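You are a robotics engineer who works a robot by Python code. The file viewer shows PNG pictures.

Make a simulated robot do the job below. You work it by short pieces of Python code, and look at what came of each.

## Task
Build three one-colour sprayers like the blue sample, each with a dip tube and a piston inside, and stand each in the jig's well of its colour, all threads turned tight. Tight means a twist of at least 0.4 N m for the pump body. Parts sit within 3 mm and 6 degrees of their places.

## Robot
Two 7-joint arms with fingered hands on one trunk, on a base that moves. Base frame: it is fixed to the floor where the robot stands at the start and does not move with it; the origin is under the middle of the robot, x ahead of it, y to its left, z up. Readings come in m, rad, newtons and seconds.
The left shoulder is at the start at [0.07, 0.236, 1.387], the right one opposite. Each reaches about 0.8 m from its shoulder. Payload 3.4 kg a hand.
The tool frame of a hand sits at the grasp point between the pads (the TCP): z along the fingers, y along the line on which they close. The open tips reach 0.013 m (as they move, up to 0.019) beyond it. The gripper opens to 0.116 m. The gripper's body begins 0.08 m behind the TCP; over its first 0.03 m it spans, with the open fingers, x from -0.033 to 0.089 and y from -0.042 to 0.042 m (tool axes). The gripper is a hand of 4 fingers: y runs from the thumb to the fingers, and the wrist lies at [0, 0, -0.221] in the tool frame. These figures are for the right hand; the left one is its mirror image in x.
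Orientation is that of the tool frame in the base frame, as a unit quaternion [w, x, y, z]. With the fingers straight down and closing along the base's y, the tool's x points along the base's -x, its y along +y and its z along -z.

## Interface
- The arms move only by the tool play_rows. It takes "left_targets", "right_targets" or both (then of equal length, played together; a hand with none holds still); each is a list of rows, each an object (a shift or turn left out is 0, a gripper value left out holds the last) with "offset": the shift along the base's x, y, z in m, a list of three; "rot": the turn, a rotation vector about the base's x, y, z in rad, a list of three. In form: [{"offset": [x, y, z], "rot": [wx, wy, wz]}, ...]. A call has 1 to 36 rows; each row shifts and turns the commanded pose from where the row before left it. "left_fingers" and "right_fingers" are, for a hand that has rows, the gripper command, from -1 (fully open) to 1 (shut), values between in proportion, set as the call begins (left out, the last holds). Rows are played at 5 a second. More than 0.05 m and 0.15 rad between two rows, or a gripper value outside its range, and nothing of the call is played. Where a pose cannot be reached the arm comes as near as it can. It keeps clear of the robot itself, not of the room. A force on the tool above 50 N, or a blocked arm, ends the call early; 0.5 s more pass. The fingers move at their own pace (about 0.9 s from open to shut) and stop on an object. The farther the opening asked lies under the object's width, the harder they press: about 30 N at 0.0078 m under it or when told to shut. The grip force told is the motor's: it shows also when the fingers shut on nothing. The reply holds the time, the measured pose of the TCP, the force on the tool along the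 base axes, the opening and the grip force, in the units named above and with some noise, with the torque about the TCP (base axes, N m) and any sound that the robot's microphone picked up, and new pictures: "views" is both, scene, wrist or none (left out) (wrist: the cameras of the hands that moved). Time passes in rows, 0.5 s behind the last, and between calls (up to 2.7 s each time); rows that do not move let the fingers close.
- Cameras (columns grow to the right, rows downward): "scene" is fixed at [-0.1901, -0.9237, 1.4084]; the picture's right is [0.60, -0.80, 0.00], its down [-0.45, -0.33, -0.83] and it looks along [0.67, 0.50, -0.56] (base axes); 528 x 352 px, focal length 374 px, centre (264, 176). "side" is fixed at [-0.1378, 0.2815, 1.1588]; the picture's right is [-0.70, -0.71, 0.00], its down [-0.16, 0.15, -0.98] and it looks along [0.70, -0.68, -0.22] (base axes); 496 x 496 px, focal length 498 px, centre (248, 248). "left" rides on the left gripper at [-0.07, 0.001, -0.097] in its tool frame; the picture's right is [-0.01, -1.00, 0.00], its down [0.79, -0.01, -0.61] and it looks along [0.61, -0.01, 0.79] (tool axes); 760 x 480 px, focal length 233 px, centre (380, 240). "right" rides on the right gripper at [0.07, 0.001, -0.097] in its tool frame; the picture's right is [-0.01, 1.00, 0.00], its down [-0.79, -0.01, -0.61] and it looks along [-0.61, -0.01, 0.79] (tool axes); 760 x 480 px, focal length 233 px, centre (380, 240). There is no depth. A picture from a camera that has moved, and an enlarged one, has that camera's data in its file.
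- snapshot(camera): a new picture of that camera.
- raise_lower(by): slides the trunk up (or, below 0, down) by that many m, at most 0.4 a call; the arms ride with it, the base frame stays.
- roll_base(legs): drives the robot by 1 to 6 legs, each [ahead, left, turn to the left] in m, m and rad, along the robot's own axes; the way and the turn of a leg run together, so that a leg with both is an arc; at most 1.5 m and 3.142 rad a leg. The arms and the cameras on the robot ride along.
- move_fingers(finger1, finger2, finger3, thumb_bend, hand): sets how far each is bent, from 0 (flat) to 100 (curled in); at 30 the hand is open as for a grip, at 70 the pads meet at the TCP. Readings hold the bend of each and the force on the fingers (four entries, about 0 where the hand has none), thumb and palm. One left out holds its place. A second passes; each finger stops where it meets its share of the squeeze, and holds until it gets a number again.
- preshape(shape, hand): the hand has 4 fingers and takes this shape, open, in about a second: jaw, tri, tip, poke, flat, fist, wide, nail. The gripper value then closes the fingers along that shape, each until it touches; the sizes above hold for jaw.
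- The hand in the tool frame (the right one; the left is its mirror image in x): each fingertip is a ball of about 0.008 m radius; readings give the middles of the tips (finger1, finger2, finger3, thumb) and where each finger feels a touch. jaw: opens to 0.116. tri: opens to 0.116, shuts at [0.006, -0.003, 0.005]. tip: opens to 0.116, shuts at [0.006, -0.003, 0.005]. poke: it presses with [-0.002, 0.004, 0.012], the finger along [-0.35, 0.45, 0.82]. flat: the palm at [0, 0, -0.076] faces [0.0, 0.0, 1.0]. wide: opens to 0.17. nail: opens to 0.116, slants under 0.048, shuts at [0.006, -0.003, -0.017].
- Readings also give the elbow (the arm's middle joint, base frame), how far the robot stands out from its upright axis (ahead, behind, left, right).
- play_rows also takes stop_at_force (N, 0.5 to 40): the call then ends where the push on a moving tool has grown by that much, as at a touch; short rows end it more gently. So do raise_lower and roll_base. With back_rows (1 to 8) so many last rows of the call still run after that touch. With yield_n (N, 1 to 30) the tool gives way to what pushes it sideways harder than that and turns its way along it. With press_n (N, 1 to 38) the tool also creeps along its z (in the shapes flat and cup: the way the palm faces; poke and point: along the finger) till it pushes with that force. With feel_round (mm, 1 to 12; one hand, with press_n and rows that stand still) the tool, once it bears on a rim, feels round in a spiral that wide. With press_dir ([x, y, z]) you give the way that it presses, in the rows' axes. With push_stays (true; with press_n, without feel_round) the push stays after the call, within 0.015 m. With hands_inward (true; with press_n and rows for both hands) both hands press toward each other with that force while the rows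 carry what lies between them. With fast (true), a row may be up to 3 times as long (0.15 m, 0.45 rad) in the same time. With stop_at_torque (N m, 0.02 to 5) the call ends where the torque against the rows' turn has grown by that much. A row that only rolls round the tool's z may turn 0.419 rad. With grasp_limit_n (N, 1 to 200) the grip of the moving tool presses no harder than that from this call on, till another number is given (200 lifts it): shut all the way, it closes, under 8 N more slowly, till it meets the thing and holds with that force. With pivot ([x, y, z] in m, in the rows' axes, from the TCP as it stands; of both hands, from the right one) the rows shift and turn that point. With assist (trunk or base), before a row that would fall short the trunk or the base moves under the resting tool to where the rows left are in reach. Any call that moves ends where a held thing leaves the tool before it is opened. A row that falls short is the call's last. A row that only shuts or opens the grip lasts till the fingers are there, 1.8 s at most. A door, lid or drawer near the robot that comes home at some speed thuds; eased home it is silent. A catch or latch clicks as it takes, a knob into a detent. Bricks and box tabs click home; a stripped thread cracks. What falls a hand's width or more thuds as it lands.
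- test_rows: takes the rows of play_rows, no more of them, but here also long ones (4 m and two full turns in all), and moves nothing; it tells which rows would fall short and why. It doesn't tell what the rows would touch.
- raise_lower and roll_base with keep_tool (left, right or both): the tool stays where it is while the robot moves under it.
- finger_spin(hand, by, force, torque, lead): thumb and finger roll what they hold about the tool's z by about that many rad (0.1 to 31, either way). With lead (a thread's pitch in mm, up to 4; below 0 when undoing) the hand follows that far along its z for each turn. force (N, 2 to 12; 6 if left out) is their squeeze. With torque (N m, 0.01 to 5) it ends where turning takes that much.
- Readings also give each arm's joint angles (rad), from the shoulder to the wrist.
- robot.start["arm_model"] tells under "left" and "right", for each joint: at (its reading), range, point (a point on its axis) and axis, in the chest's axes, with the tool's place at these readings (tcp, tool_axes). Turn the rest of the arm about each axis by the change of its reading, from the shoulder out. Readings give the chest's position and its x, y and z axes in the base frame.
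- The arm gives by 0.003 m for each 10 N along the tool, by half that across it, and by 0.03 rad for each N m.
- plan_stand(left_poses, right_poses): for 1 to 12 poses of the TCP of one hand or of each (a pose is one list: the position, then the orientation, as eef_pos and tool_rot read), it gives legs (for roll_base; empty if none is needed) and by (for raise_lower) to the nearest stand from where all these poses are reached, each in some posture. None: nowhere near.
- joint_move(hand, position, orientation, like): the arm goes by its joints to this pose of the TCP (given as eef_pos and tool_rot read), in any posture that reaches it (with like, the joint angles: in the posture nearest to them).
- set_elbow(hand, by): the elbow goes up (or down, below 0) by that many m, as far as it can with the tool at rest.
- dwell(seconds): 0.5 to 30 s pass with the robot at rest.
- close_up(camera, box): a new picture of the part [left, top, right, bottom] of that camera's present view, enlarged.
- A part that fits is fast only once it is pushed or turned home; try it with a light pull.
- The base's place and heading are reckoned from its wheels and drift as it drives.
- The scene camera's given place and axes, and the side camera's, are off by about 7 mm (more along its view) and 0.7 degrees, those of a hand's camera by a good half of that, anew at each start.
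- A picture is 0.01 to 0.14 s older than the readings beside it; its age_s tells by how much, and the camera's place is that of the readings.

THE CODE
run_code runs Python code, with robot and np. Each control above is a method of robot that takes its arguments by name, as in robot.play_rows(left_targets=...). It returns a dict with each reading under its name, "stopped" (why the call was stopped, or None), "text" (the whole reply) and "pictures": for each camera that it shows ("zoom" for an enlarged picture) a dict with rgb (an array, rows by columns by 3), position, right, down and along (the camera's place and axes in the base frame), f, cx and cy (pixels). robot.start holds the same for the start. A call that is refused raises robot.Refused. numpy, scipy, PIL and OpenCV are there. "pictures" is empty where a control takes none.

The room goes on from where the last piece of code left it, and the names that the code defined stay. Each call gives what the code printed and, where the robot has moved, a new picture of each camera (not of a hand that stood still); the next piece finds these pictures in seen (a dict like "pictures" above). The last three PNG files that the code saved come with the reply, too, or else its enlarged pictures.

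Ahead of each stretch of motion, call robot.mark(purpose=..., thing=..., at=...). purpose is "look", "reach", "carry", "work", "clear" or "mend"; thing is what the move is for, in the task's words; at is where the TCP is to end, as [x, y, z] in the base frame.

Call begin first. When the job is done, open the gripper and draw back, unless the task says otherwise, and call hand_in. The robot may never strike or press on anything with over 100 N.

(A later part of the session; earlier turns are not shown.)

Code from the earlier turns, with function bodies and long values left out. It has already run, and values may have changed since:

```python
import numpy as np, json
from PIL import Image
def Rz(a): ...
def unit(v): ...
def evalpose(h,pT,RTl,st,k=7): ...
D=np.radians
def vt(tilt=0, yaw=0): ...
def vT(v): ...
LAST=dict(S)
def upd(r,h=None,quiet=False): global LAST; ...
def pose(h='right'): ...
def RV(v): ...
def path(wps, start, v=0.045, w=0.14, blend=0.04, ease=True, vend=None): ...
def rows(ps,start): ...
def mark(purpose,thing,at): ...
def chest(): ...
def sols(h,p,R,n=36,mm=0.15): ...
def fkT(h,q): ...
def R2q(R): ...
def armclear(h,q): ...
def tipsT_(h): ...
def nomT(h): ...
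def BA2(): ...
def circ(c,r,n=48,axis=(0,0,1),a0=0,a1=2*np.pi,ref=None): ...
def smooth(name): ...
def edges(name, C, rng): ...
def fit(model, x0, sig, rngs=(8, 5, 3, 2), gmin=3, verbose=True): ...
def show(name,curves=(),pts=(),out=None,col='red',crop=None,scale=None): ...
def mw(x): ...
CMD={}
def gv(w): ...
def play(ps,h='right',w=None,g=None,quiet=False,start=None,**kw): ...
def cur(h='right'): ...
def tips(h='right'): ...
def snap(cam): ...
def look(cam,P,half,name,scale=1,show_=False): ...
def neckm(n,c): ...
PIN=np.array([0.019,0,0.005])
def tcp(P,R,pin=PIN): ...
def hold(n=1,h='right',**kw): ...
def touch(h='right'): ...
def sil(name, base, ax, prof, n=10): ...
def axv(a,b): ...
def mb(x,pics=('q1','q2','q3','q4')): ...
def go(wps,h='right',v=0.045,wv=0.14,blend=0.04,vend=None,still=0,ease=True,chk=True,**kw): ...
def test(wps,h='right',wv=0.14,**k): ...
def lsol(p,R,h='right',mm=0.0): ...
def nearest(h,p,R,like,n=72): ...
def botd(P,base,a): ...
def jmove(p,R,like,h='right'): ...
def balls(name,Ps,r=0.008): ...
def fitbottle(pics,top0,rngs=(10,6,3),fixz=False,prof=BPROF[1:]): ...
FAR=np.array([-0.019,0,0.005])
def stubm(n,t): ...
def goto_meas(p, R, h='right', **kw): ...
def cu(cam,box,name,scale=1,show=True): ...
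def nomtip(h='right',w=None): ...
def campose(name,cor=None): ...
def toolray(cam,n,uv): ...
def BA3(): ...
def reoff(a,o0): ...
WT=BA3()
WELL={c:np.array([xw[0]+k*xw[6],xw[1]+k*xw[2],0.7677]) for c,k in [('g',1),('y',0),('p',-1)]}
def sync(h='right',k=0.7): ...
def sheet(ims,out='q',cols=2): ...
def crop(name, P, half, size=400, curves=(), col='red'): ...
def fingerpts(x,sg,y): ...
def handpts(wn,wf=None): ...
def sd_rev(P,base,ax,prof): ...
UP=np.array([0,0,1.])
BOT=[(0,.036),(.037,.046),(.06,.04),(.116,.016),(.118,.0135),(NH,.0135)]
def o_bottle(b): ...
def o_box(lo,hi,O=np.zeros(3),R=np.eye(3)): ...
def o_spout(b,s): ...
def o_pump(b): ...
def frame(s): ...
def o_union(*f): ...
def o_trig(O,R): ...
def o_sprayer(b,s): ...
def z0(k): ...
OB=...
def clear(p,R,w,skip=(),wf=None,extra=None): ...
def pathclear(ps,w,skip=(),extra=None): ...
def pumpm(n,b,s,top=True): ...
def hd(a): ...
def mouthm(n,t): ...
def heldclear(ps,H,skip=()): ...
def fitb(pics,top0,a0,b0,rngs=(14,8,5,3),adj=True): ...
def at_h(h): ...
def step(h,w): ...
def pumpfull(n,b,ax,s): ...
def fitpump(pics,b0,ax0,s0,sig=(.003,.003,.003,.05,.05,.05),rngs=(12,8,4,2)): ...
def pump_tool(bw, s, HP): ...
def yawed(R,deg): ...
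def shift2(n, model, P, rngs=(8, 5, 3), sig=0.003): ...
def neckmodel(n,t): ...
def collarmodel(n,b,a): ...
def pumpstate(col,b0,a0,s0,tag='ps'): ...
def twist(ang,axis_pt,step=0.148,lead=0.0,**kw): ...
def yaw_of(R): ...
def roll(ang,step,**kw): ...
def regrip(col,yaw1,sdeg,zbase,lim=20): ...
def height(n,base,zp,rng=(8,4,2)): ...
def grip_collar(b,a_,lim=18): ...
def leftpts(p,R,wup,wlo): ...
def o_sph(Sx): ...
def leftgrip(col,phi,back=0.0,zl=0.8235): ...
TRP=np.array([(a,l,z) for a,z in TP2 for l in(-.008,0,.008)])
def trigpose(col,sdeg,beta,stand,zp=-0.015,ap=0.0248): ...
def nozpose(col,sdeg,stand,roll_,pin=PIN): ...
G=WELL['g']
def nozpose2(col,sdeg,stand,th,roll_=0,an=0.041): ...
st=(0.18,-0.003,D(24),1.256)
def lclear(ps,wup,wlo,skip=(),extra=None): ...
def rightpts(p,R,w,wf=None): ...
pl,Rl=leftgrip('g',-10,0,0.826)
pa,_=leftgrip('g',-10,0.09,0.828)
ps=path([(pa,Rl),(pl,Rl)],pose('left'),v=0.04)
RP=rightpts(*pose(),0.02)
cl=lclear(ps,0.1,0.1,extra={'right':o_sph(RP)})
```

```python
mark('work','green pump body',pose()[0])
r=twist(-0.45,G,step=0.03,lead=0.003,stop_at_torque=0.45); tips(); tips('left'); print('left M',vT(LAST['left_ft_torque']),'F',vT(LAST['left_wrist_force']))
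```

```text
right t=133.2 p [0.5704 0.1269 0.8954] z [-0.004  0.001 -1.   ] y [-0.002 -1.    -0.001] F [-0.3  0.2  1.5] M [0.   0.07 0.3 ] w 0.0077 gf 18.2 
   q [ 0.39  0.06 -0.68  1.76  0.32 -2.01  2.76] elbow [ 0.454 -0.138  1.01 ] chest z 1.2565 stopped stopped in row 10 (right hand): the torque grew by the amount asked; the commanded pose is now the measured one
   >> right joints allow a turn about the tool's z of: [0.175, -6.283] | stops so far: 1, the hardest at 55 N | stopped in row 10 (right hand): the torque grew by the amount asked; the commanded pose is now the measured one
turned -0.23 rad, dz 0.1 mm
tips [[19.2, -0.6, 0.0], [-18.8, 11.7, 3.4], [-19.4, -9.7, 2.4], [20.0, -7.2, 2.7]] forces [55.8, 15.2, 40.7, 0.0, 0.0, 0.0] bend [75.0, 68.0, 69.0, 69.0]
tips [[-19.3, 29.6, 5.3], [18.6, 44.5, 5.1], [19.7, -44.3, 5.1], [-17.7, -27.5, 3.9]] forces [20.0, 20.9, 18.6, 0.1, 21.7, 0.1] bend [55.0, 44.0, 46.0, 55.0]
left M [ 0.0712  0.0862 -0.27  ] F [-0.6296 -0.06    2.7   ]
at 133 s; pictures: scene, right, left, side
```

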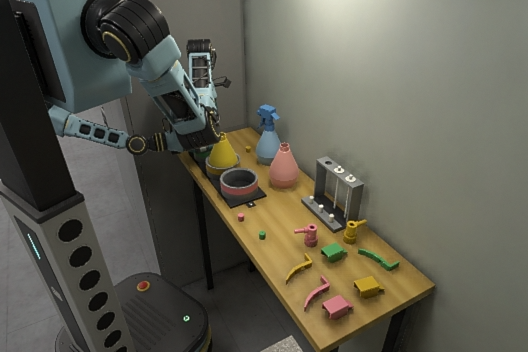

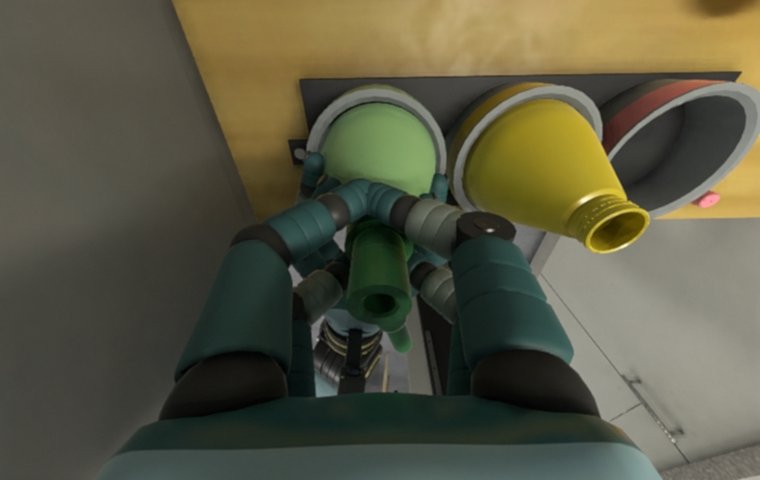

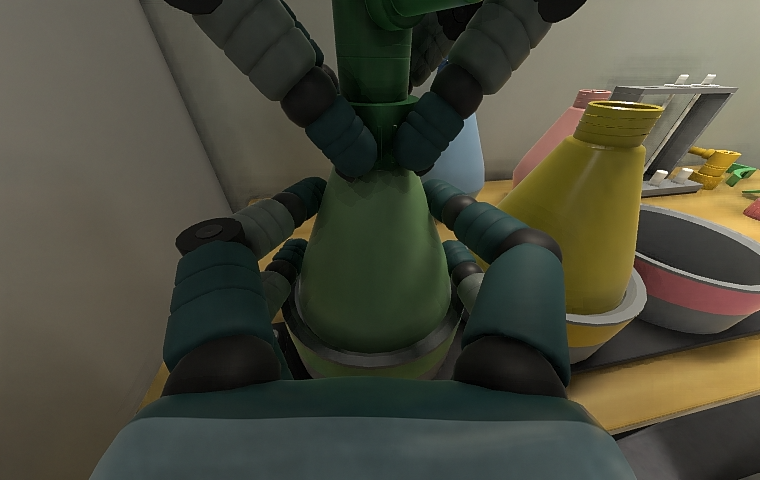

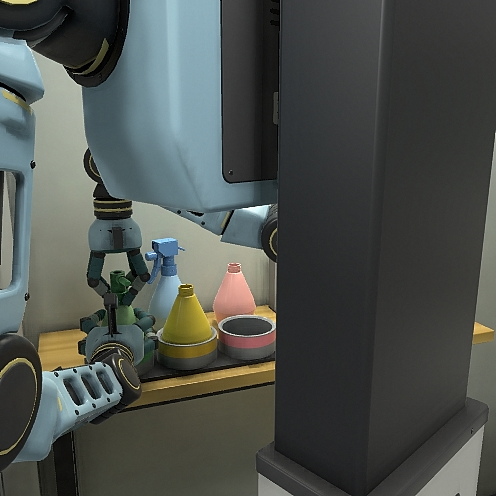

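```python
def spoutfit(col,s0,cams=('right','side','left'),tag='sf',zb=0.116):
    out={}; ims=[]
    for cam in cams:
        n=tag+cam; look(cam,WELL[col]+[0,0,0.15],0.05,n)
        b,a_,s_,mm=fitpump([n],WELL[col]+[0,0,zb],UP,hd(D(s0)),(.003,.003,.002,.01,.01,.15),rngs=(16,8,4,2))
        out[cam]=(b,np.degrees(np.arctan2(s_[1],s_[0]))); print(cam,'base',np.round(1000*(b-WELL[col]),1),'spout %.1f'%out[cam][1])
        ims.append(crop(n,WELL[col]+[0,0,0.15],0.05,500,[C for _,C in mm]))
    sheet(ims,'q',3); return out
o=spoutfit('g',-152); print(pose('left')[0],np.round(pose('left')[1][:,2],3),LAST['left_joint angles'])
```

```text
fit [-0.0035  0.     -0.0021  0.0103  0.0566  0.0085] inliers 0.36
right base [ -4.6   0.2 114. ] spout -151.5
fit [-0.0275  0.0012  0.0082  0.0063 -0.0102 -0.238 ] inliers 0.61
side base [-27.3   1.3 124.2] spout -165.6
fit [-0.0016  0.0002 -0.001   0.0078 -0.0163 -0.4079] inliers 0.32
left base [ -1.3   0.3 115. ] spout -175.4
[0.5698 0.1263 0.845 ] [ 0.982 -0.19  -0.005] [-0.157, 0.278, -0.855, 1.496, 0.665, 0.454, 1.016]
at 133 s; pictures: q.png
```

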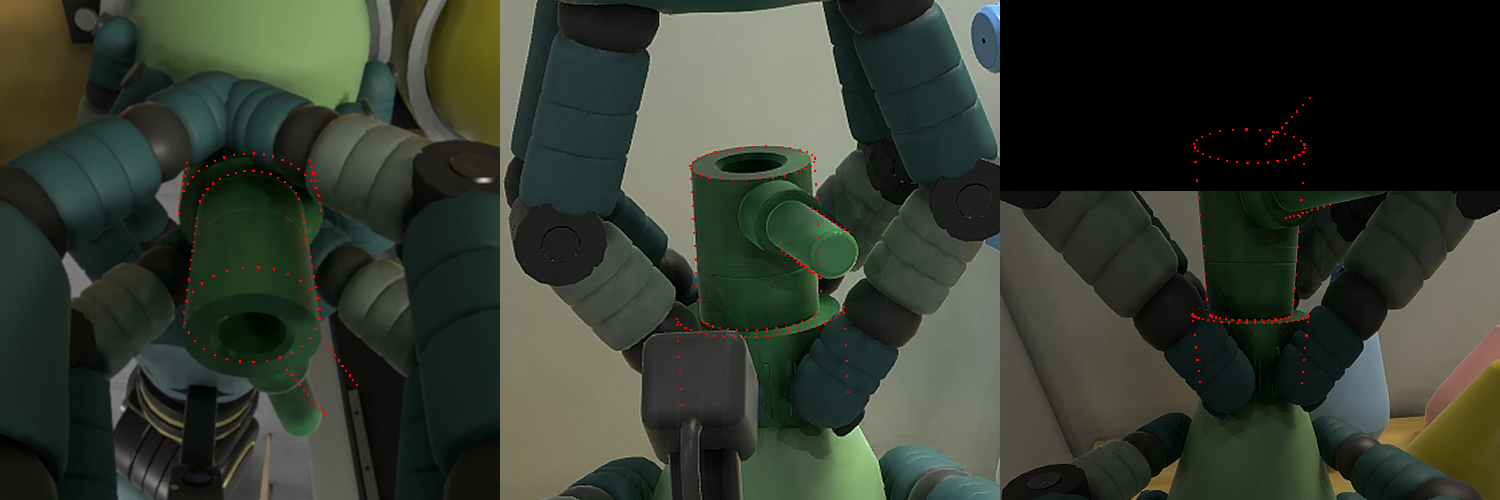

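```python
r=twist(-0.15,G,step=0.015,lead=0.003,stop_at_torque=0.32); tips(); print('left M',vT(LAST['left_ft_torque']),'F',vT(LAST['left_wrist_force']))
look('side',G+[0,0,0.15],0.05,'s1',show_=True)
```

```text
right t=137.2 p [0.5703 0.127  0.8955] z [-0.002 -0.    -1.   ] y [-0.138 -0.99   0.001] F [0.4 0.9 1.6] M [-0.03  0.07  0.6 ] w 0.0076 gf 18.1 
   q [ 0.39  0.06 -0.68  1.76  0.32 -2.01  2.89] elbow [ 0.454 -0.137  1.013] chest z 1.2573 stopped None
   >> right joints allow a turn about the tool's z of: [0.0, -6.283] | stops so far: 1, the hardest at 55 N
   err mm [-0.1  0.   0.2] rot [-0.002 -0.002  0.014]
turned -0.14 rad, dz 0.1 mm
tips [[19.2, -0.6, 0.0], [-18.8, 11.7, 3.4], [-19.2, -8.8, 3.4], [20.0, -7.2, 2.7]] forces [67.4, 14.5, 50.6, 0.0, 0.1, 0.0] bend [75.0, 68.0, 70.0, 68.0]
left M [ 0.1108  0.0709 -0.57  ] F [ 0.4872 -0.1124  3.5   ]
at 137 s; pictures: scene, right, left, side, s1.png
```

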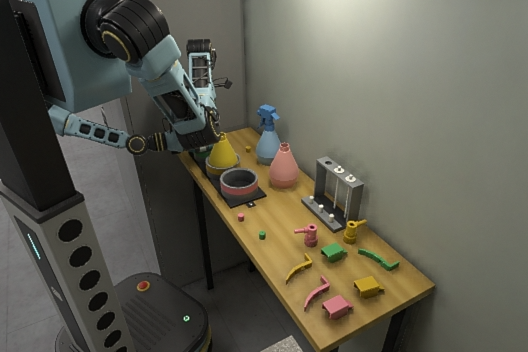

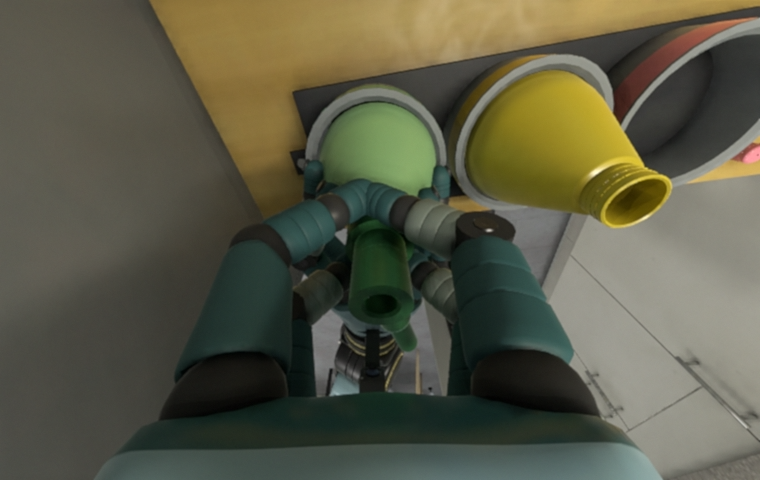

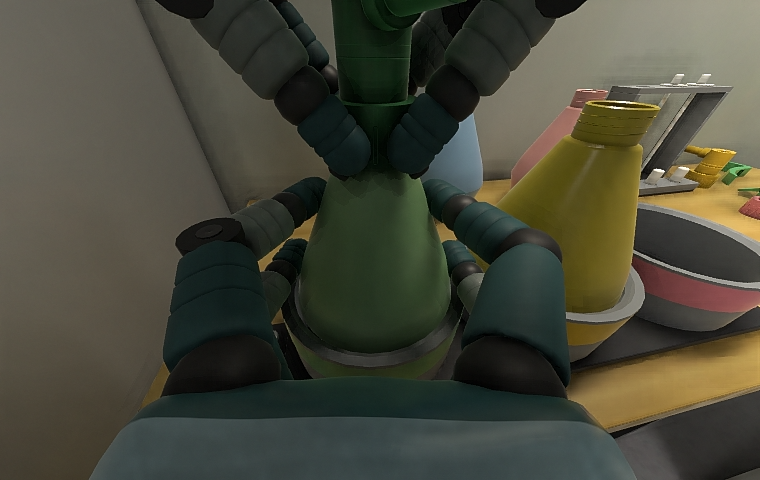

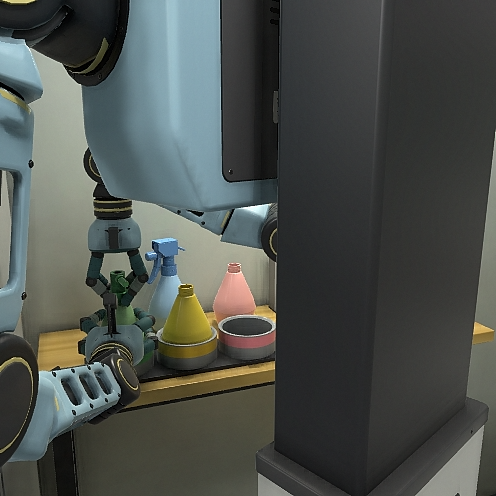

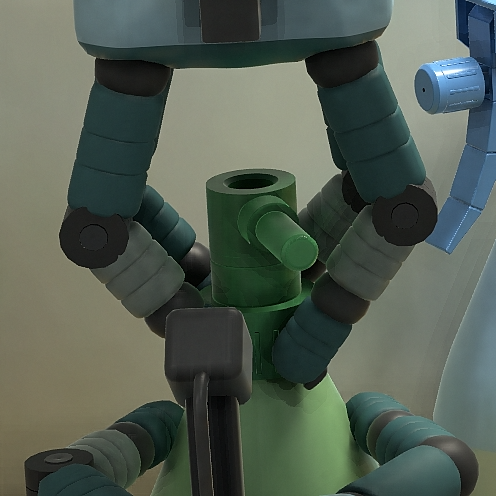

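```python
def spoutdir(n,col,s0,zb=0.116):
    b0=WELL[col]+[0,0,zb]; o,_=campose(n); v=unit(b0+[0,0,.04]-o); e1=unit(np.cross(v,UP)); e2=np.cross(e1,v)
    def m(x):
        b=b0+e1*x[0]+e2*x[1]; s=hd(D(s0)+x[2]); return pumpfull(n,b,UP,s)+[(n,circ(b+UP*0.044+s*0.044,0.005,16,s))]
    x=fit(m,np.zeros(3),[.003,.003,.15],rngs=(12,8,4,2)); return s0+np.degrees(x[2]),m(x)
s,mm=spoutdir('s1','g',-162); print(s); sheet([crop('s1',G+[0,0,.15],0.04,600,[C for _,C in mm])],'q',1)
print(TRP)
plc,Rlc=pose('left'); LP=leftpts(plc,Rlc,0.046,0.075)
for zc in (1.256,1.32):
 st=(0.18,-0.003,D(24),zc)
 for s in(-85,-90,-95,-100):
  for be in(40,45):
    ex={'left':o_sph(LP),'spout':o_spout(G+[0,0,.1165],hd(D(s)))}
    ps=[trigpose('g',s,be,d,-0.018,0.0255) for d in(0.032,0.02,0.01,0)]
    cs=[clear(p,R,0.008,(),0.0,extra=ex) for p,R,_ in ps]; m={k:round(1000*min(c[k] for c in cs)) for k in cs[0]}
    tb=min(OB['ybot'](T).min() for _,_,T in ps); tl=min(o_sph(LP)(T).min() for _,_,T in ps)
    sc=evalpose('right',*ps[0][:2],st)
    print(zc,s,be,{k:v for k,v in m.items() if v<30},'trig-ybot %.0f trig-left %.0f'%(1000*tb,1000*tl),'ik %.2f'%sc[0],None if sc[1] is None else np.round(sc[1],2))
```

```text
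fit [ 0.0015  0.0004 -0.1531] inliers 0.51
-170.77434424605005
[[-0.005  -0.008   0.0255]
 [-0.005   0.      0.0255]
 [-0.005   0.008   0.0255]
 [-0.005  -0.008   0.0215]
 [-0.005   0.      0.0215]
 [-0.005   0.008   0.0215]
 [ 0.01   -0.008   0.0255]
 [ 0.01    0.      0.0255]
 [ 0.01    0.008   0.0255]
 [ 0.0245 -0.008   0.0255]
 [ 0.0245  0.      0.0255]
 [ 0.0245  0.008   0.0255]
 [ 0.0278 -0.008   0.022 ]
 [ 0.0278  0.      0.022 ]
 [ 0.0278  0.008   0.022 ]
 [ 0.0278 -0.008   0.    ]
 [ 0.0278  0.      0.    ]
 [ 0.0278  0.008   0.    ]
 [ 0.0278 -0.008  -0.006 ]
 [ 0.0278  0.     -0.006 ]
 [ 0.0278  0.008  -0.006 ]
 [ 0.03   -0.008  -0.0235]
 [ 0.03    0.     -0.0235]
 [ 0.03    0.008  -0.0235]
 [ 0.0335 -0.008  -0.033 ]
 [ 0.0335  0.     -0.033 ]
 [ 0.0335  0.008  -0.033 ]
 [ 0.037  -0.008  -0.041 ]
 [ 0.037   0.     -0.041 ]
 [ 0.037   0.008  -0.041 ]
 [ 0.0465 -0.008  -0.0545]
 [ 0.0465  0.     -0.0545]
 [ 0.0465  0.008  -0.0545]
 [ 0.045  -0.008  -0.056 ]
 [ 0.045   0.     -0.056 ]
 [ 0.045   0.008  -0.056 ]
 [ 0.0385 -0.008  -0.049 ]
 [ 0.0385  0.     -0.049 ]
 [ 0.0385  0.008  -0.049 ]
 [ 0.032  -0.008  -0.043 ]
 [ 0.032   0.     -0.043 ]
 [ 0.032   0.008  -0.043 ]
 [ 0.0225 -0.008  -0.0245]
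 [ 0.0225  0.     -0.0245]
 [ 0.0225  0.008  -0.0245]]
1.256 -85 40 {'ybot': 22, 'gbot': -8, 'left': 6, 'spout': -2} trig-ybot 14 trig-left 7 ik 0.33 [ 1.55  0.25 -2.23  2.18  0.67 -1.6  -2.2 ]
1.256 -85 45 {'ybot': 21, 'gbot': -8, 'left': 4, 'spout': -1} trig-ybot 14 trig-left 7 ik 0.32 [-0.16  0.21 -0.88  2.16 -0.73 -1.58  2.67]
1.256 -90 40 {'ybot': 23, 'gbot': -8, 'left': 6, 'spout': -2} trig-ybot 15 trig-left 6 ik 0.35 [ 1.54  0.2  -2.21  2.14  0.75 -1.64 -2.13]
1.256 -90 45 {'ybot': 23, 'gbot': -8, 'left': 4, 'spout': -1} trig-ybot 15 trig-left 6 ik 0.34 [-0.12  0.17 -0.93  2.12  2.38  1.66 -0.39]
1.256 -95 40 {'ybot': 26, 'gbot': -8, 'left': 6, 'spout': -2} trig-ybot 14 trig-left 4 ik 0.34 [ 1.54  0.15 -2.2   2.1   0.83 -1.67 -2.06]
1.256 -95 45 {'ybot': 26, 'gbot': -8, 'left': 4, 'spout': -1} trig-ybot 14 trig-left 4 ik 0.28 [-0.27 -0.02 -0.83  2.07 -0.95 -1.58  2.69]
1.256 -100 40 {'ybot': 28, 'gbot': -8, 'left': 6, 'spout': -2} trig-ybot 15 trig-left 3 ik 0.32 [ 1.53  0.1  -2.18  2.05  0.91 -1.69 -2.  ]
1.256 -100 45 {'ybot': 28, 'gbot': -8, 'left': 2, 'spout': -1} trig-ybot 15 trig-left 3 ik 0.30 [-0.24 -0.05 -0.85  2.02  2.15  1.65 -0.38]
1.32 -85 40 {'ybot': 22, 'gbot': -8, 'left': 6, 'spout': -2} trig-ybot 14 trig-left 7 ik 0.44 [-0.34  0.04 -0.69  2.01  2.38  1.32 -0.57]
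1.32 -85 45 {'ybot': 21, 'gbot': -8, 'left': 4, 'spout': -1} trig-ybot 14 trig-left 7 ik 0.47 [-0.35  0.07 -0.73  1.98  2.28  1.27 -0.47]
1.32 -90 40 {'ybot': 23, 'gbot': -8, 'left': 6, 'spout': -2} trig-ybot 15 trig-left 6 ik 0.42 [-0.31  0.02 -0.73  1.97  2.33  1.4  -0.46]
1.32 -90 45 {'ybot': 23, 'gbot': -8, 'left': 4, 'spout': -1} trig-ybot 15 trig-left 6 ik 0.48 [-0.14  0.2  -0.92  1.94  2.38  1.51 -0.24]
1.32 -95 40 {'ybot': 26, 'gbot': -8, 'left': 6, 'spout': -2} trig-ybot 14 trig-left 4 ik 0.40 [-0.27 -0.   -0.76  1.93  2.3   1.47 -0.37]
1.32 -95 45 {'ybot': 26, 'gbot': -8, 'left': 4, 'spout': -1} trig-ybot 14 trig-left 4 ik 0.42 [-0.28  0.02 -0.8   1.89  2.2   1.44 -0.29]
1.32 -100 40 {'ybot': 28, 'gbot': -8, 'left': 6, 'spout': -2} trig-ybot 15 trig-left 3 ik 0.37 [-0.24 -0.04 -0.79  1.88  2.27  1.54 -0.29]
1.32 -100 45 {'ybot': 28, 'gbot': -8, 'left': 2, 'spout': -1} trig-ybot 15 trig-left 3 ik 0.38 [-0.24 -0.02 -0.82  1.84  2.18  1.52 -0.22]
at 137 s; pictures: q.png
```

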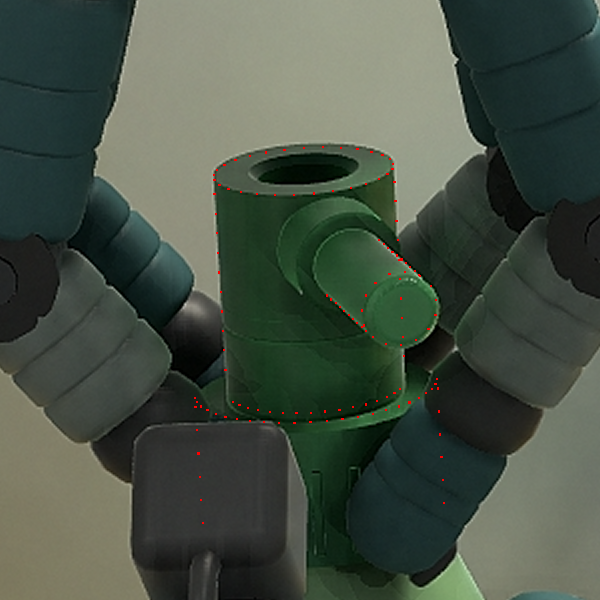

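```python
mark('work','green bottle',pose()[0])
r=robot.move_fingers(hand='left',finger1=51,finger2=40,finger3=40,thumb_bend=51); upd(r,'left'); tips('left'); print('right M',LAST['right_ft_torque'])
sync('right',1.0)
look('side',G+[0,0,0.15],0.05,'s1'); s,mm=spoutdir('s1','g',-172); print(s)
p0,R0=cur(); A=np.array([G[0],G[1],0]); ang=D(-90-s)
n=12; prof=np.ones(n); prof[0]=.4; prof[1]=.8; prof[-1]=.4; prof[-2]=.8
ps=[(A+Rz(t)@(p0-A),Rz(t)@R0) for t in ang*np.cumsum(prof)/prof.sum()]
assert ang/prof.sum()<0.15
print(robot.test_rows(right_targets=rows(ps,cur()))['text'].split('\n')[0])
r=play(ps,stop_at_torque=0.3); tips()
look('side',G+[0,0,0.15],0.05,'s1'); s,mm=spoutdir('s1','g',-92); print(s); sheet([crop('s1',G+[0,0,.15],0.05,600,[C for _,C in mm])],'q',1)
```

```text
left t=139.2 p [0.5689 0.1255 0.8464] z [ 0.983 -0.185 -0.002] y [0.185 0.983 0.002] F [ 0.5 -1.  -0.2] M [ 0.04  0.02 -0.03] w 0.0565 gf 0.0 
   q [-0.16  0.27 -0.85  1.49  0.66  0.46  1.01] elbow [0.104 0.278 0.992] chest z 1.2572 stopped None
   >> stops so far: 1, the hardest at 55 N
tips [[-18.7, 35.2, 3.8], [18.5, 52.0, 4.5], [18.9, -50.7, 4.5], [-18.7, -35.8, 4.5]] forces [0.0, 0.0, 0.1, 0.1, 0.1, 0.1] bend [51.0, 40.0, 40.0, 51.0]
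right M [0.03, 0.0, 0.05]
fit [ 0.0013  0.0006 -0.0769] inliers 0.53
-176.40564926846585
every row is in reach
right t=142.2 p [0.571  0.1244 0.8946] z [ 0.002 -0.001 -1.   ] y [ 0.975 -0.221  0.002] F [-1.1 -0.6  3.2] M [-0.09  0.06 -0.04] w 0.0071 gf 17.9 
   q [ 0.62  0.28 -0.96  1.76  0.68 -1.87  1.68] elbow [ 0.518 -0.167  1.048] chest z 1.2571 stopped None
   >> right joints allow a turn about the tool's z of: [1.571, -5.061] | stops so far: 1, the hardest at 55 N
   err mm [-0.5 -1.8  0. ] rot [ 0.002 -0.003 -0.008]
tips [[18.9, -1.0, 1.0], [-18.9, 11.4, 3.6], [-18.8, -9.6, 3.7], [20.3, -6.2, 2.0]] forces [43.9, 21.4, 25.8, 0.1, 0.0, 0.0] bend [74.0, 69.0, 69.0, 69.0]
fit [-0.0006  0.0002 -0.1127] inliers 0.25
-98.45861730472696
at 142 s; pictures: scene, right, left, side, q.png
```

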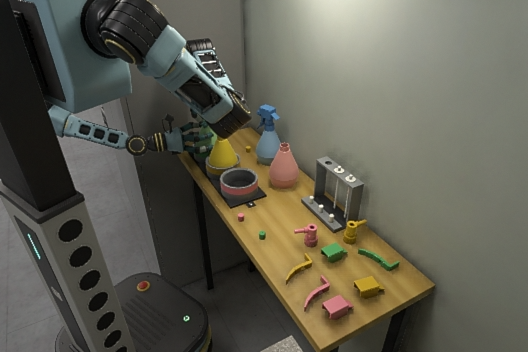

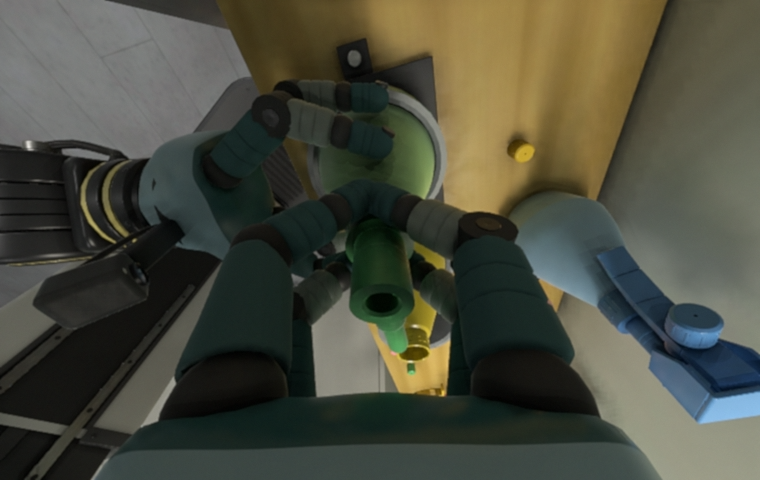

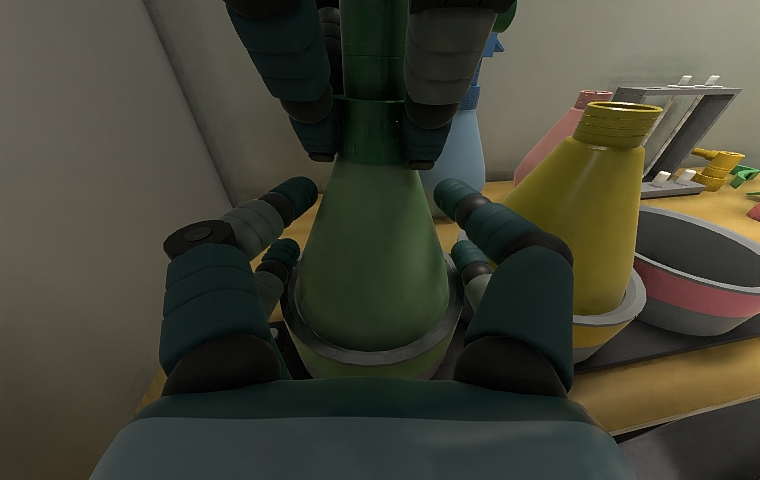

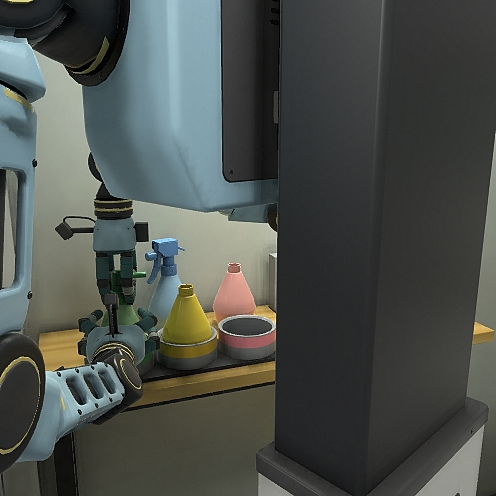

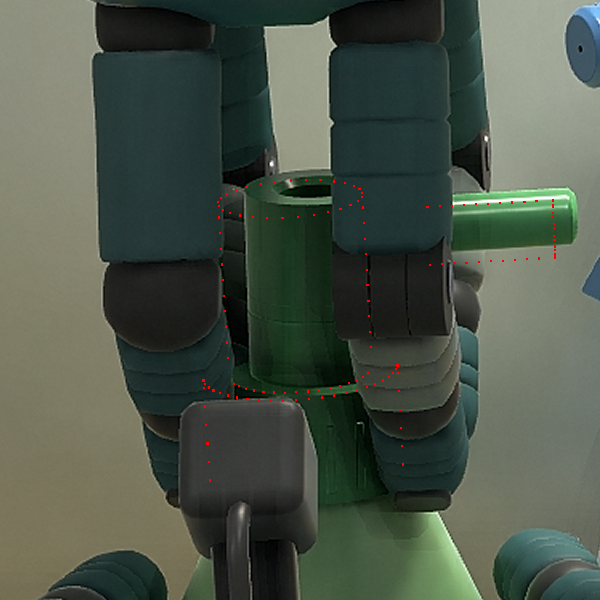

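```python
def play2(psr,psl,**kw):
    r=robot.play_rows(right_targets=rows(psr,cur('right')),left_targets=rows(psl,cur('left')),**kw); upd(r,'right'); upd(r,'left')
    CMD['right']=None if r['stopped'] else psr[-1]; CMD['left']=None if r['stopped'] else psl[-1]; return r
OB['gbot']=o_union(o_bottle(G),o_pump(G+[0,0,.1165]),o_spout(G+[0,0,.1165],hd(D(-90))))
Rp=vt(8,0); PI=WT['pi1']; pg=tcp(PI-[0,0,0.0045],Rp,FAR); pre=pg+[-0.002,0,0.03]
p0,R0=cur(); up=(p0+[0,0,0.075],R0)
ps=path([up,(np.array([0.60,-0.16,0.965]),vt(4,-30)),(pre+[-0.015,0,0.06],Rp),(pre,Rp)],cur(),blend=[0.025,0.06,0.04,0])
LP=leftpts(*pose('left'),0.046,0.075)
print(len(ps),[pathclear([q],0.04,extra={'left':o_sph(LP)}) for q in ps]); print(pathclear([(pg,Rp)],0.02))
print(robot.test_rows(right_targets=rows(ps,cur()))['text'].split('\n')[0])
look('scene',PI,0.03,'c0'); sheet([crop('c0',PI,0.03,600,[circ(PI,0.00575,20)])],'q',1)
```

```text
18 [{'gbot': 8}, {'gbot': 13}, {'gbot': 22}, {'gbot': 29}, {}, {}, {}, {}, {}, {}, {}, {}, {}, {}, {}, {'rack': 29}, {'rack': 25}, {'rack': 22}]
{'table': 16, 'rack': 8}
every row is in reach
at 142 s; pictures: scene, side, q.png
```

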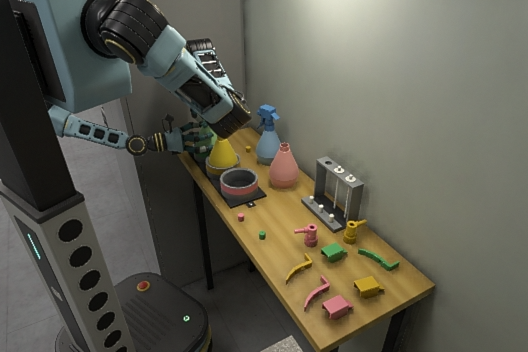

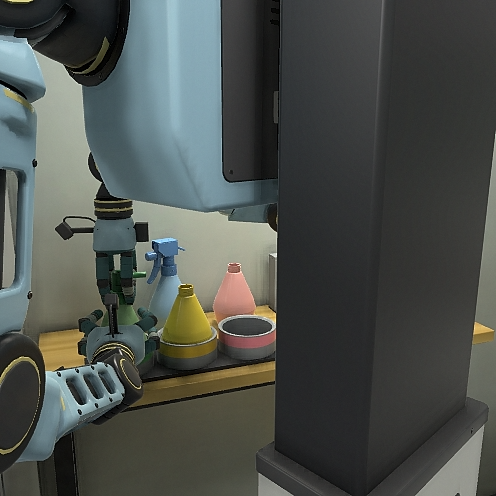

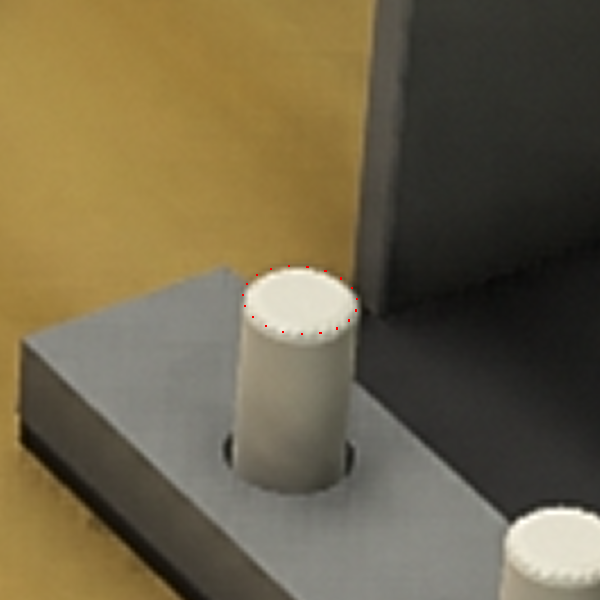

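```python
sync('right',0.7); sync('left',0.5)
p0,R0=cur(); up=(p0+[0,0,0.075],R0)
mark('clear','green pump body',up[0])
play2([cur()],[cur('left')],right_fingers=gv(0.04),left_fingers=1,grasp_limit_n=24); tips('left')
mark('reach','piston',pg)
r=go([up,(np.array([0.60,-0.16,0.965]),vt(4,-30)),(pre+[-0.015,0,0.06],Rp),(pre,Rp)],blend=[0.025,0.06,0.04,0]); sync()
look('right',PI,0.03,'r0',show_=True); look('side',G+[0,0,0.13],0.05,'s1',show_=True); look('scene',G+[0,0,0.14],0.05,'c1',show_=True)
```

```text
right t=143.6 p [0.5713 0.1257 0.8947] z [ 0.    -0.003 -1.   ] y [ 0.975 -0.221  0.001] F [-0.2  0.5 -0.3] M [ 0.   -0.03  0.  ] w 0.0468 gf 0.1 
   q [ 0.62  0.28 -0.96  1.76  0.68 -1.87  1.68] elbow [ 0.52  -0.169  1.044] chest z 1.2571 stopped None
   >> left joints allow a turn about the tool's z of: [3.665, -2.269] | right joints allow a turn about the tool's z of: [1.571, -5.061] | stops so far: 1, the hardest at 55 N
left t=143.6 p [0.5694 0.1245 0.8497] z [ 0.983 -0.182  0.007] y [0.182 0.983 0.002] F [-0.2  0.6  8.1] M [ 0.   -0.21  0.01] w 0.0526 gf 24.0 
   q [-0.16  0.27 -0.85  1.5   0.66  0.47  1.01] elbow [0.107 0.284 0.991] chest z 1.2571 stopped None
   >> left joints allow a turn about the tool's z of: [3.665, -2.269] | right joints allow a turn about the tool's z of: [1.571, -5.061] | stops so far: 1, the hardest at 55 N
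tips [[-19.3, 28.8, 3.8], [19.2, 46.4, 5.2], [19.4, -42.7, 4.8], [-18.8, -26.7, 4.6]] forces [21.0, 21.0, 21.4, 0.0, 19.3, 0.0] bend [56.0, 44.0, 46.0, 55.0]
right t=148.5 p [ 0.6927 -0.2625  0.8213] z [ 0.133 -0.001 -0.991] y [ 0.008  1.    -0.   ] F [-0.4  0.5  0.4] M [-0.01  0.03 -0.01] w 0.0403 gf 0.1 
   q [ 0.59  1.51 -1.26  1.86  1.16 -0.86 -0.63] elbow [ 0.481 -0.425  1.222] chest z 1.2562 stopped None
   >> right joints allow a turn about the tool's z of: [3.491, -2.269] | stops so far: 1, the hardest at 55 N
   err mm [ 1.6  0.2 -0.7] rot [ 0.     0.006 -0.008]
at 148 s; pictures: scene, right, left, side, r0.png, s1.png, c1.png
```

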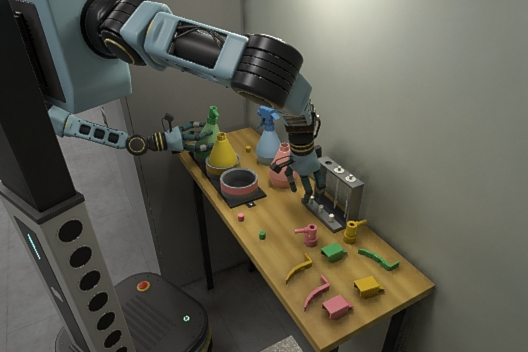

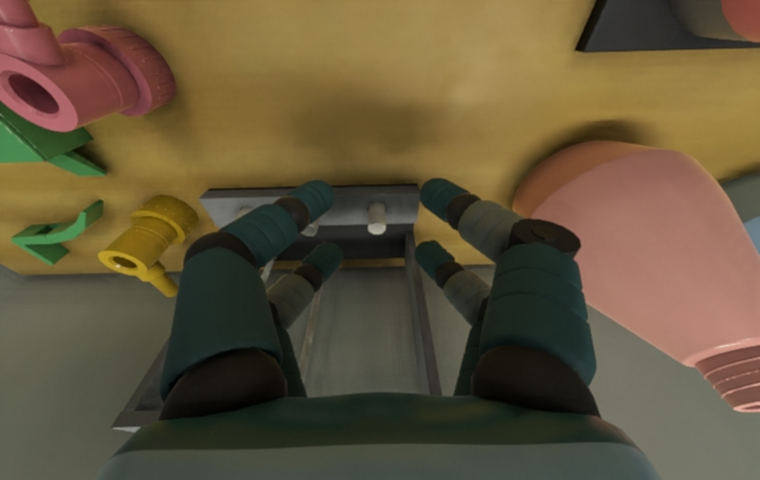

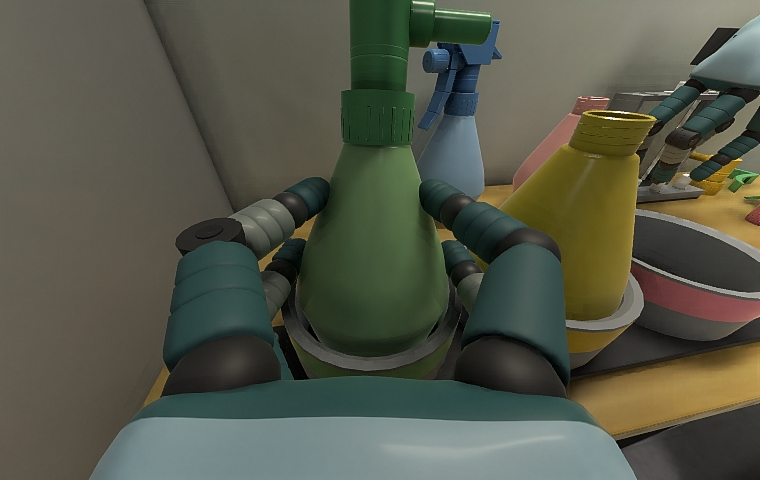

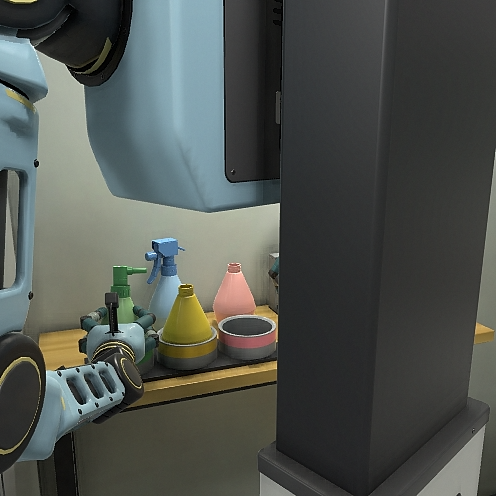

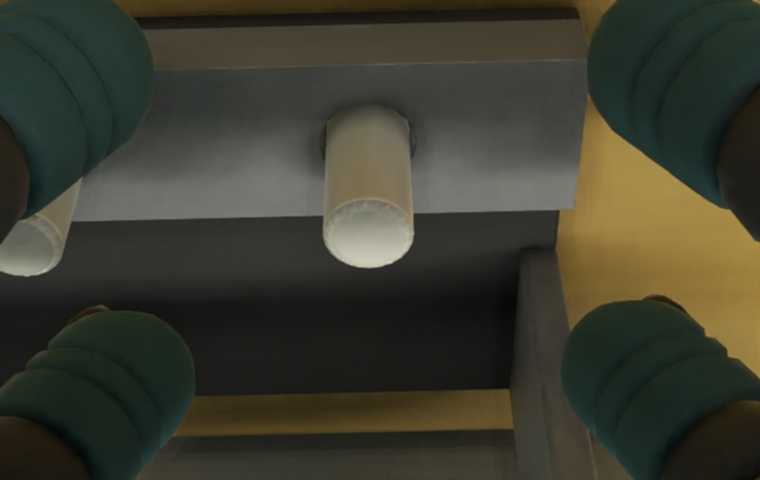

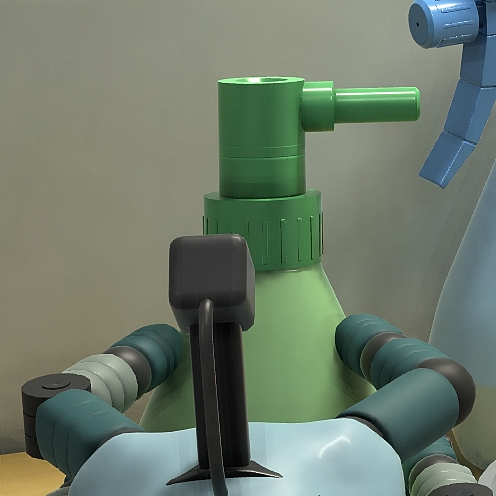

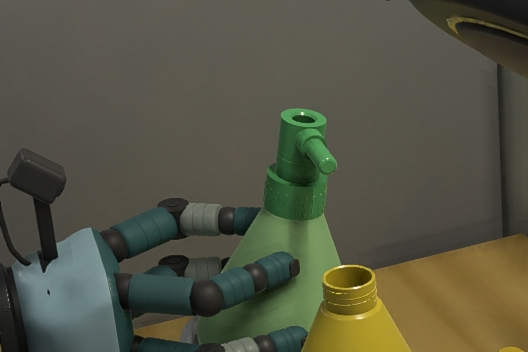

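```python
def sprfit(col,pics,s0,b0=None,a0=UP,rngs=(20,12,6,3,2),sig=(.004,.004,.004,.1,.1,.15),cone=True):
    b0=WELL[col]+[0,0,0.116] if b0 is None else b0
    def un(x): Q=RV(np.r_[x[3:5],0]); a=Q@a0; return b0+x[:3],a,unit(Q@hd(D(s0)+x[5])-a*(a@(Q@hd(D(s0)+x[5]))))
    def m(x):
        b,a,s=un(x); o=[]
        for n in pics:
            o+=pumpfull(n,b,a,s)+[(n,circ(b+a*0.044+s*0.044,0.005,12,s))]
            if cone: o+=sil(n,b-a*0.116,a,[(0.1,0.0228),(0.114,0.0168)],5)
        return o
    x=fit(m,np.zeros(6),sig,rngs=rngs); b,a,s=un(x)
    print('pump base rel well',np.round(1000*(b-WELL[col]),1),'axis',np.round(a,3),'lean %.1f'%np.degrees(np.arccos(a[2])),'spout %.1f'%np.degrees(np.arctan2(s[1],s[0])))
    mm=m(x); sheet([crop(n,b+a*0.025,0.05,500,[C for k,C in mm if k==n]) for n in pics],'q',3); return b,a,s
look('left',G+[0,0,0.12],0.06,'l1')
b,a_,s_=sprfit('g',['s1','c1','l1'],-90,G+[0.012,-0.002,0.118],unit([0.1,0,1]))
```

```text
fit [ 0.0025 -0.0038  0.0015  0.0564  0.083  -0.0574] inliers 0.48
pump base rel well [ 14.5  -5.8 119.5] axis [ 0.182 -0.056  0.982] lean 11.0 spout -93.4
at 148 s; pictures: q.png
```

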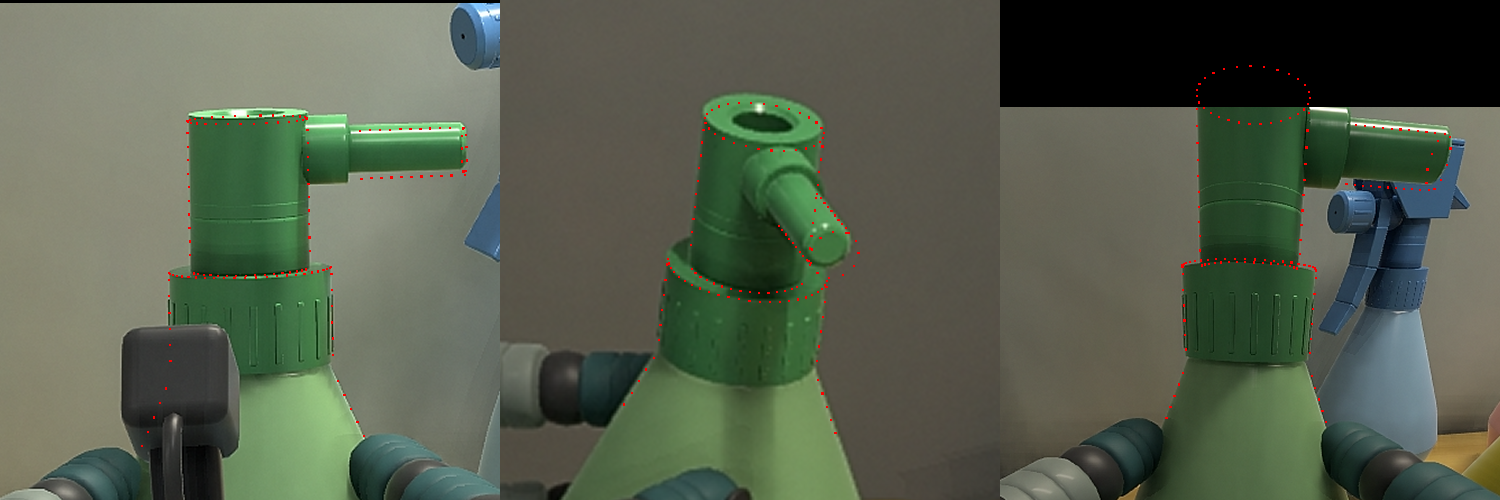

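```python
mark('mend','green bottle',pose('left')[0])
r=robot.move_fingers(hand='left',finger1=52,finger2=41,finger3=42,thumb_bend=52); upd(r,'left'); tips('left')
look('side',G+[0,0,0.13],0.05,'s1'); look('scene',G+[0,0,0.14],0.05,'c1'); look('left',G+[0,0,0.12],0.06,'l1')
b,a_,s_=sprfit('g',['s1','c1','l1'],-92)
```

```text
left t=150.4 p [0.5689 0.1247 0.8464] z [ 0.984 -0.181 -0.004] y [0.181 0.984 0.003] F [-0.9 -0.2  0.3] M [-0.02  0.04 -0.01] w 0.054 gf 0.0 
   q [-0.16  0.27 -0.85  1.49  0.66  0.46  1.01] elbow [0.105 0.281 0.986] chest z 1.2569 stopped None
   >> stops so far: 1, the hardest at 55 N
tips [[-19.2, 34.7, 4.0], [18.5, 50.9, 3.5], [19.2, -48.5, 5.3], [-19.1, -34.1, 4.8]] forces [0.1, 0.1, 0.0, 0.0, 0.0, 0.1] bend [52.0, 41.0, 42.0, 52.0]
fit [ 0.0004 -0.0011 -0.0018 -0.0277  0.0013  0.0179] inliers 0.31
pump base rel well [  0.4  -1.1 114.2] axis [0.001 0.028 1.   ] lean 1.6 spout -91.0
at 150 s; pictures: scene, left, side, q.png
```

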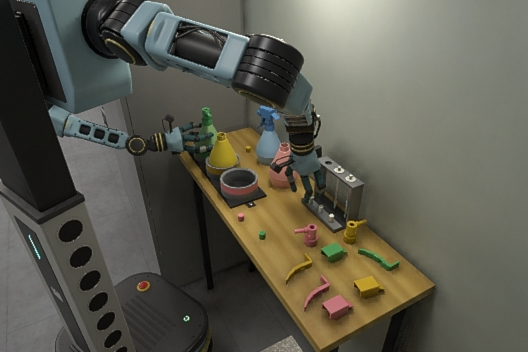

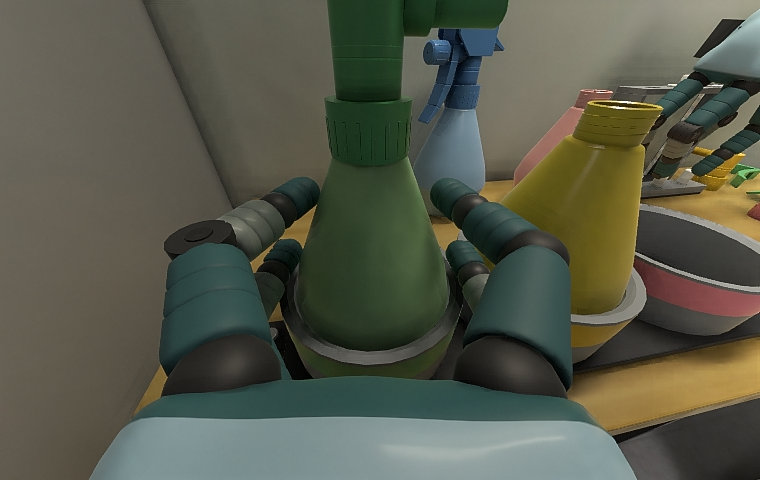

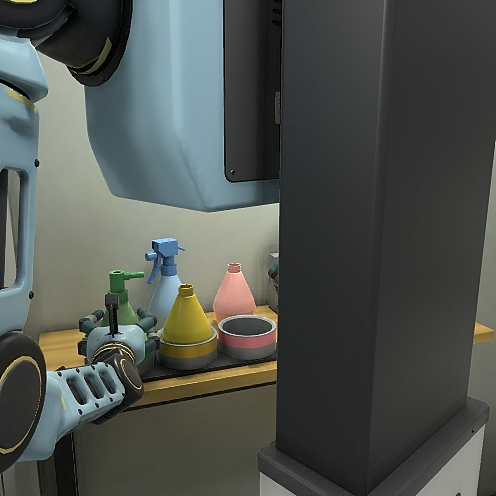

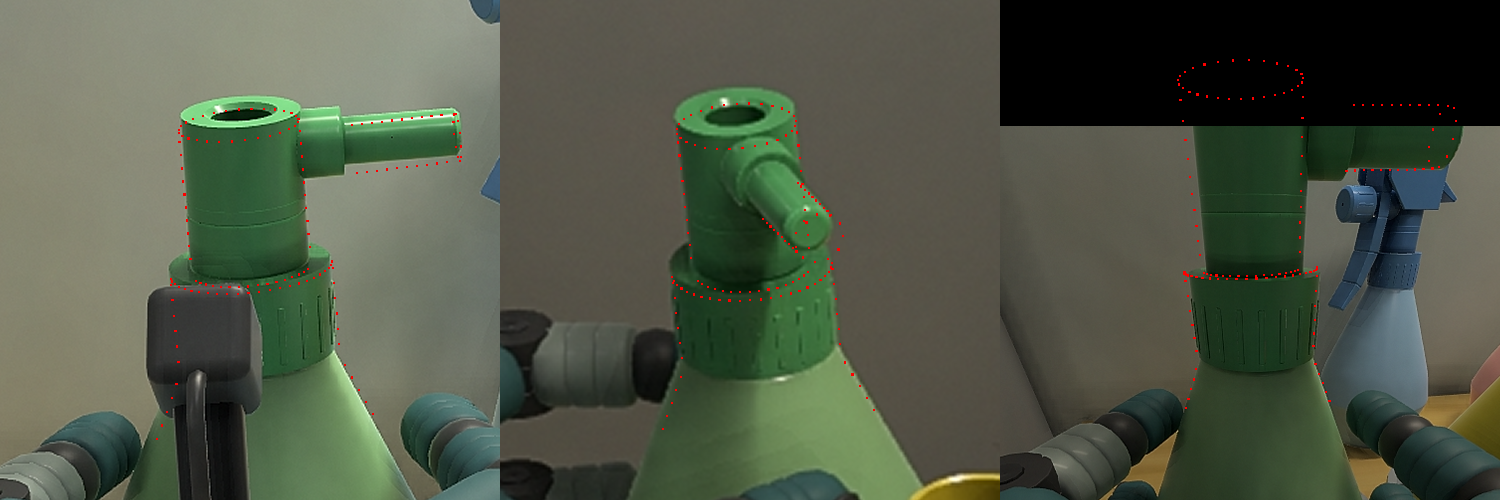

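```python
b,a_,s_=sprfit('g',['s1','c1'],-93,G+[0,0,0.117],rngs=(8,5,3,2),sig=(.003,.003,.003,.02,.02,.1)); GB=(b,a_,s_); im1=Image.open('q.png').copy()
def pistm(n,t,ax=UP,L=0.019):
    return [(n,circ(t-ax*0.0007,0.00575,24,ax,0.5*np.pi,1.5*np.pi,campose(n)[0]-t))]+sil(n,t-ax*L,ax,[(0,0.00575),(L-0.001,0.00575)],10)
look('right',PI,0.03,'r0')
x=fit(lambda x:pistm('r0',PI+x),np.zeros(3),[.003,.003,.0003],rngs=(20,10,5,3)); PIm=PI+x
p,R=cur(); print('piston top',PIm,'in tool',np.round(1000*R.T@(PIm-p),1)); tips()
sheet([im1,crop('r0',PI,0.025,500,[C for _,C in pistm('r0',PIm)])],'q',2)
```

```text
fit [ 0.0002 -0.0002  0.     -0.0011  0.0027  0.0051] inliers 0.59
pump base rel well [  0.2  -0.2 117. ] axis [0.003 0.001 1.   ] lean 0.2 spout -92.7
fit [ 0.0001 -0.0012  0.0001] inliers 0.95
piston top [ 0.7127 -0.264   0.7943] in tool [-16.6  -1.3  29.8]
tips [[19.2, 28.5, 4.0], [-18.7, 28.4, 4.6], [-19.2, -27.5, 4.9], [18.8, -27.8, 5.4]] forces [0.0, 0.0, 0.1, 0.0, 0.1, 0.0] bend [57.0, 56.0, 56.0, 56.0]
at 150 s; pictures: q.png
```

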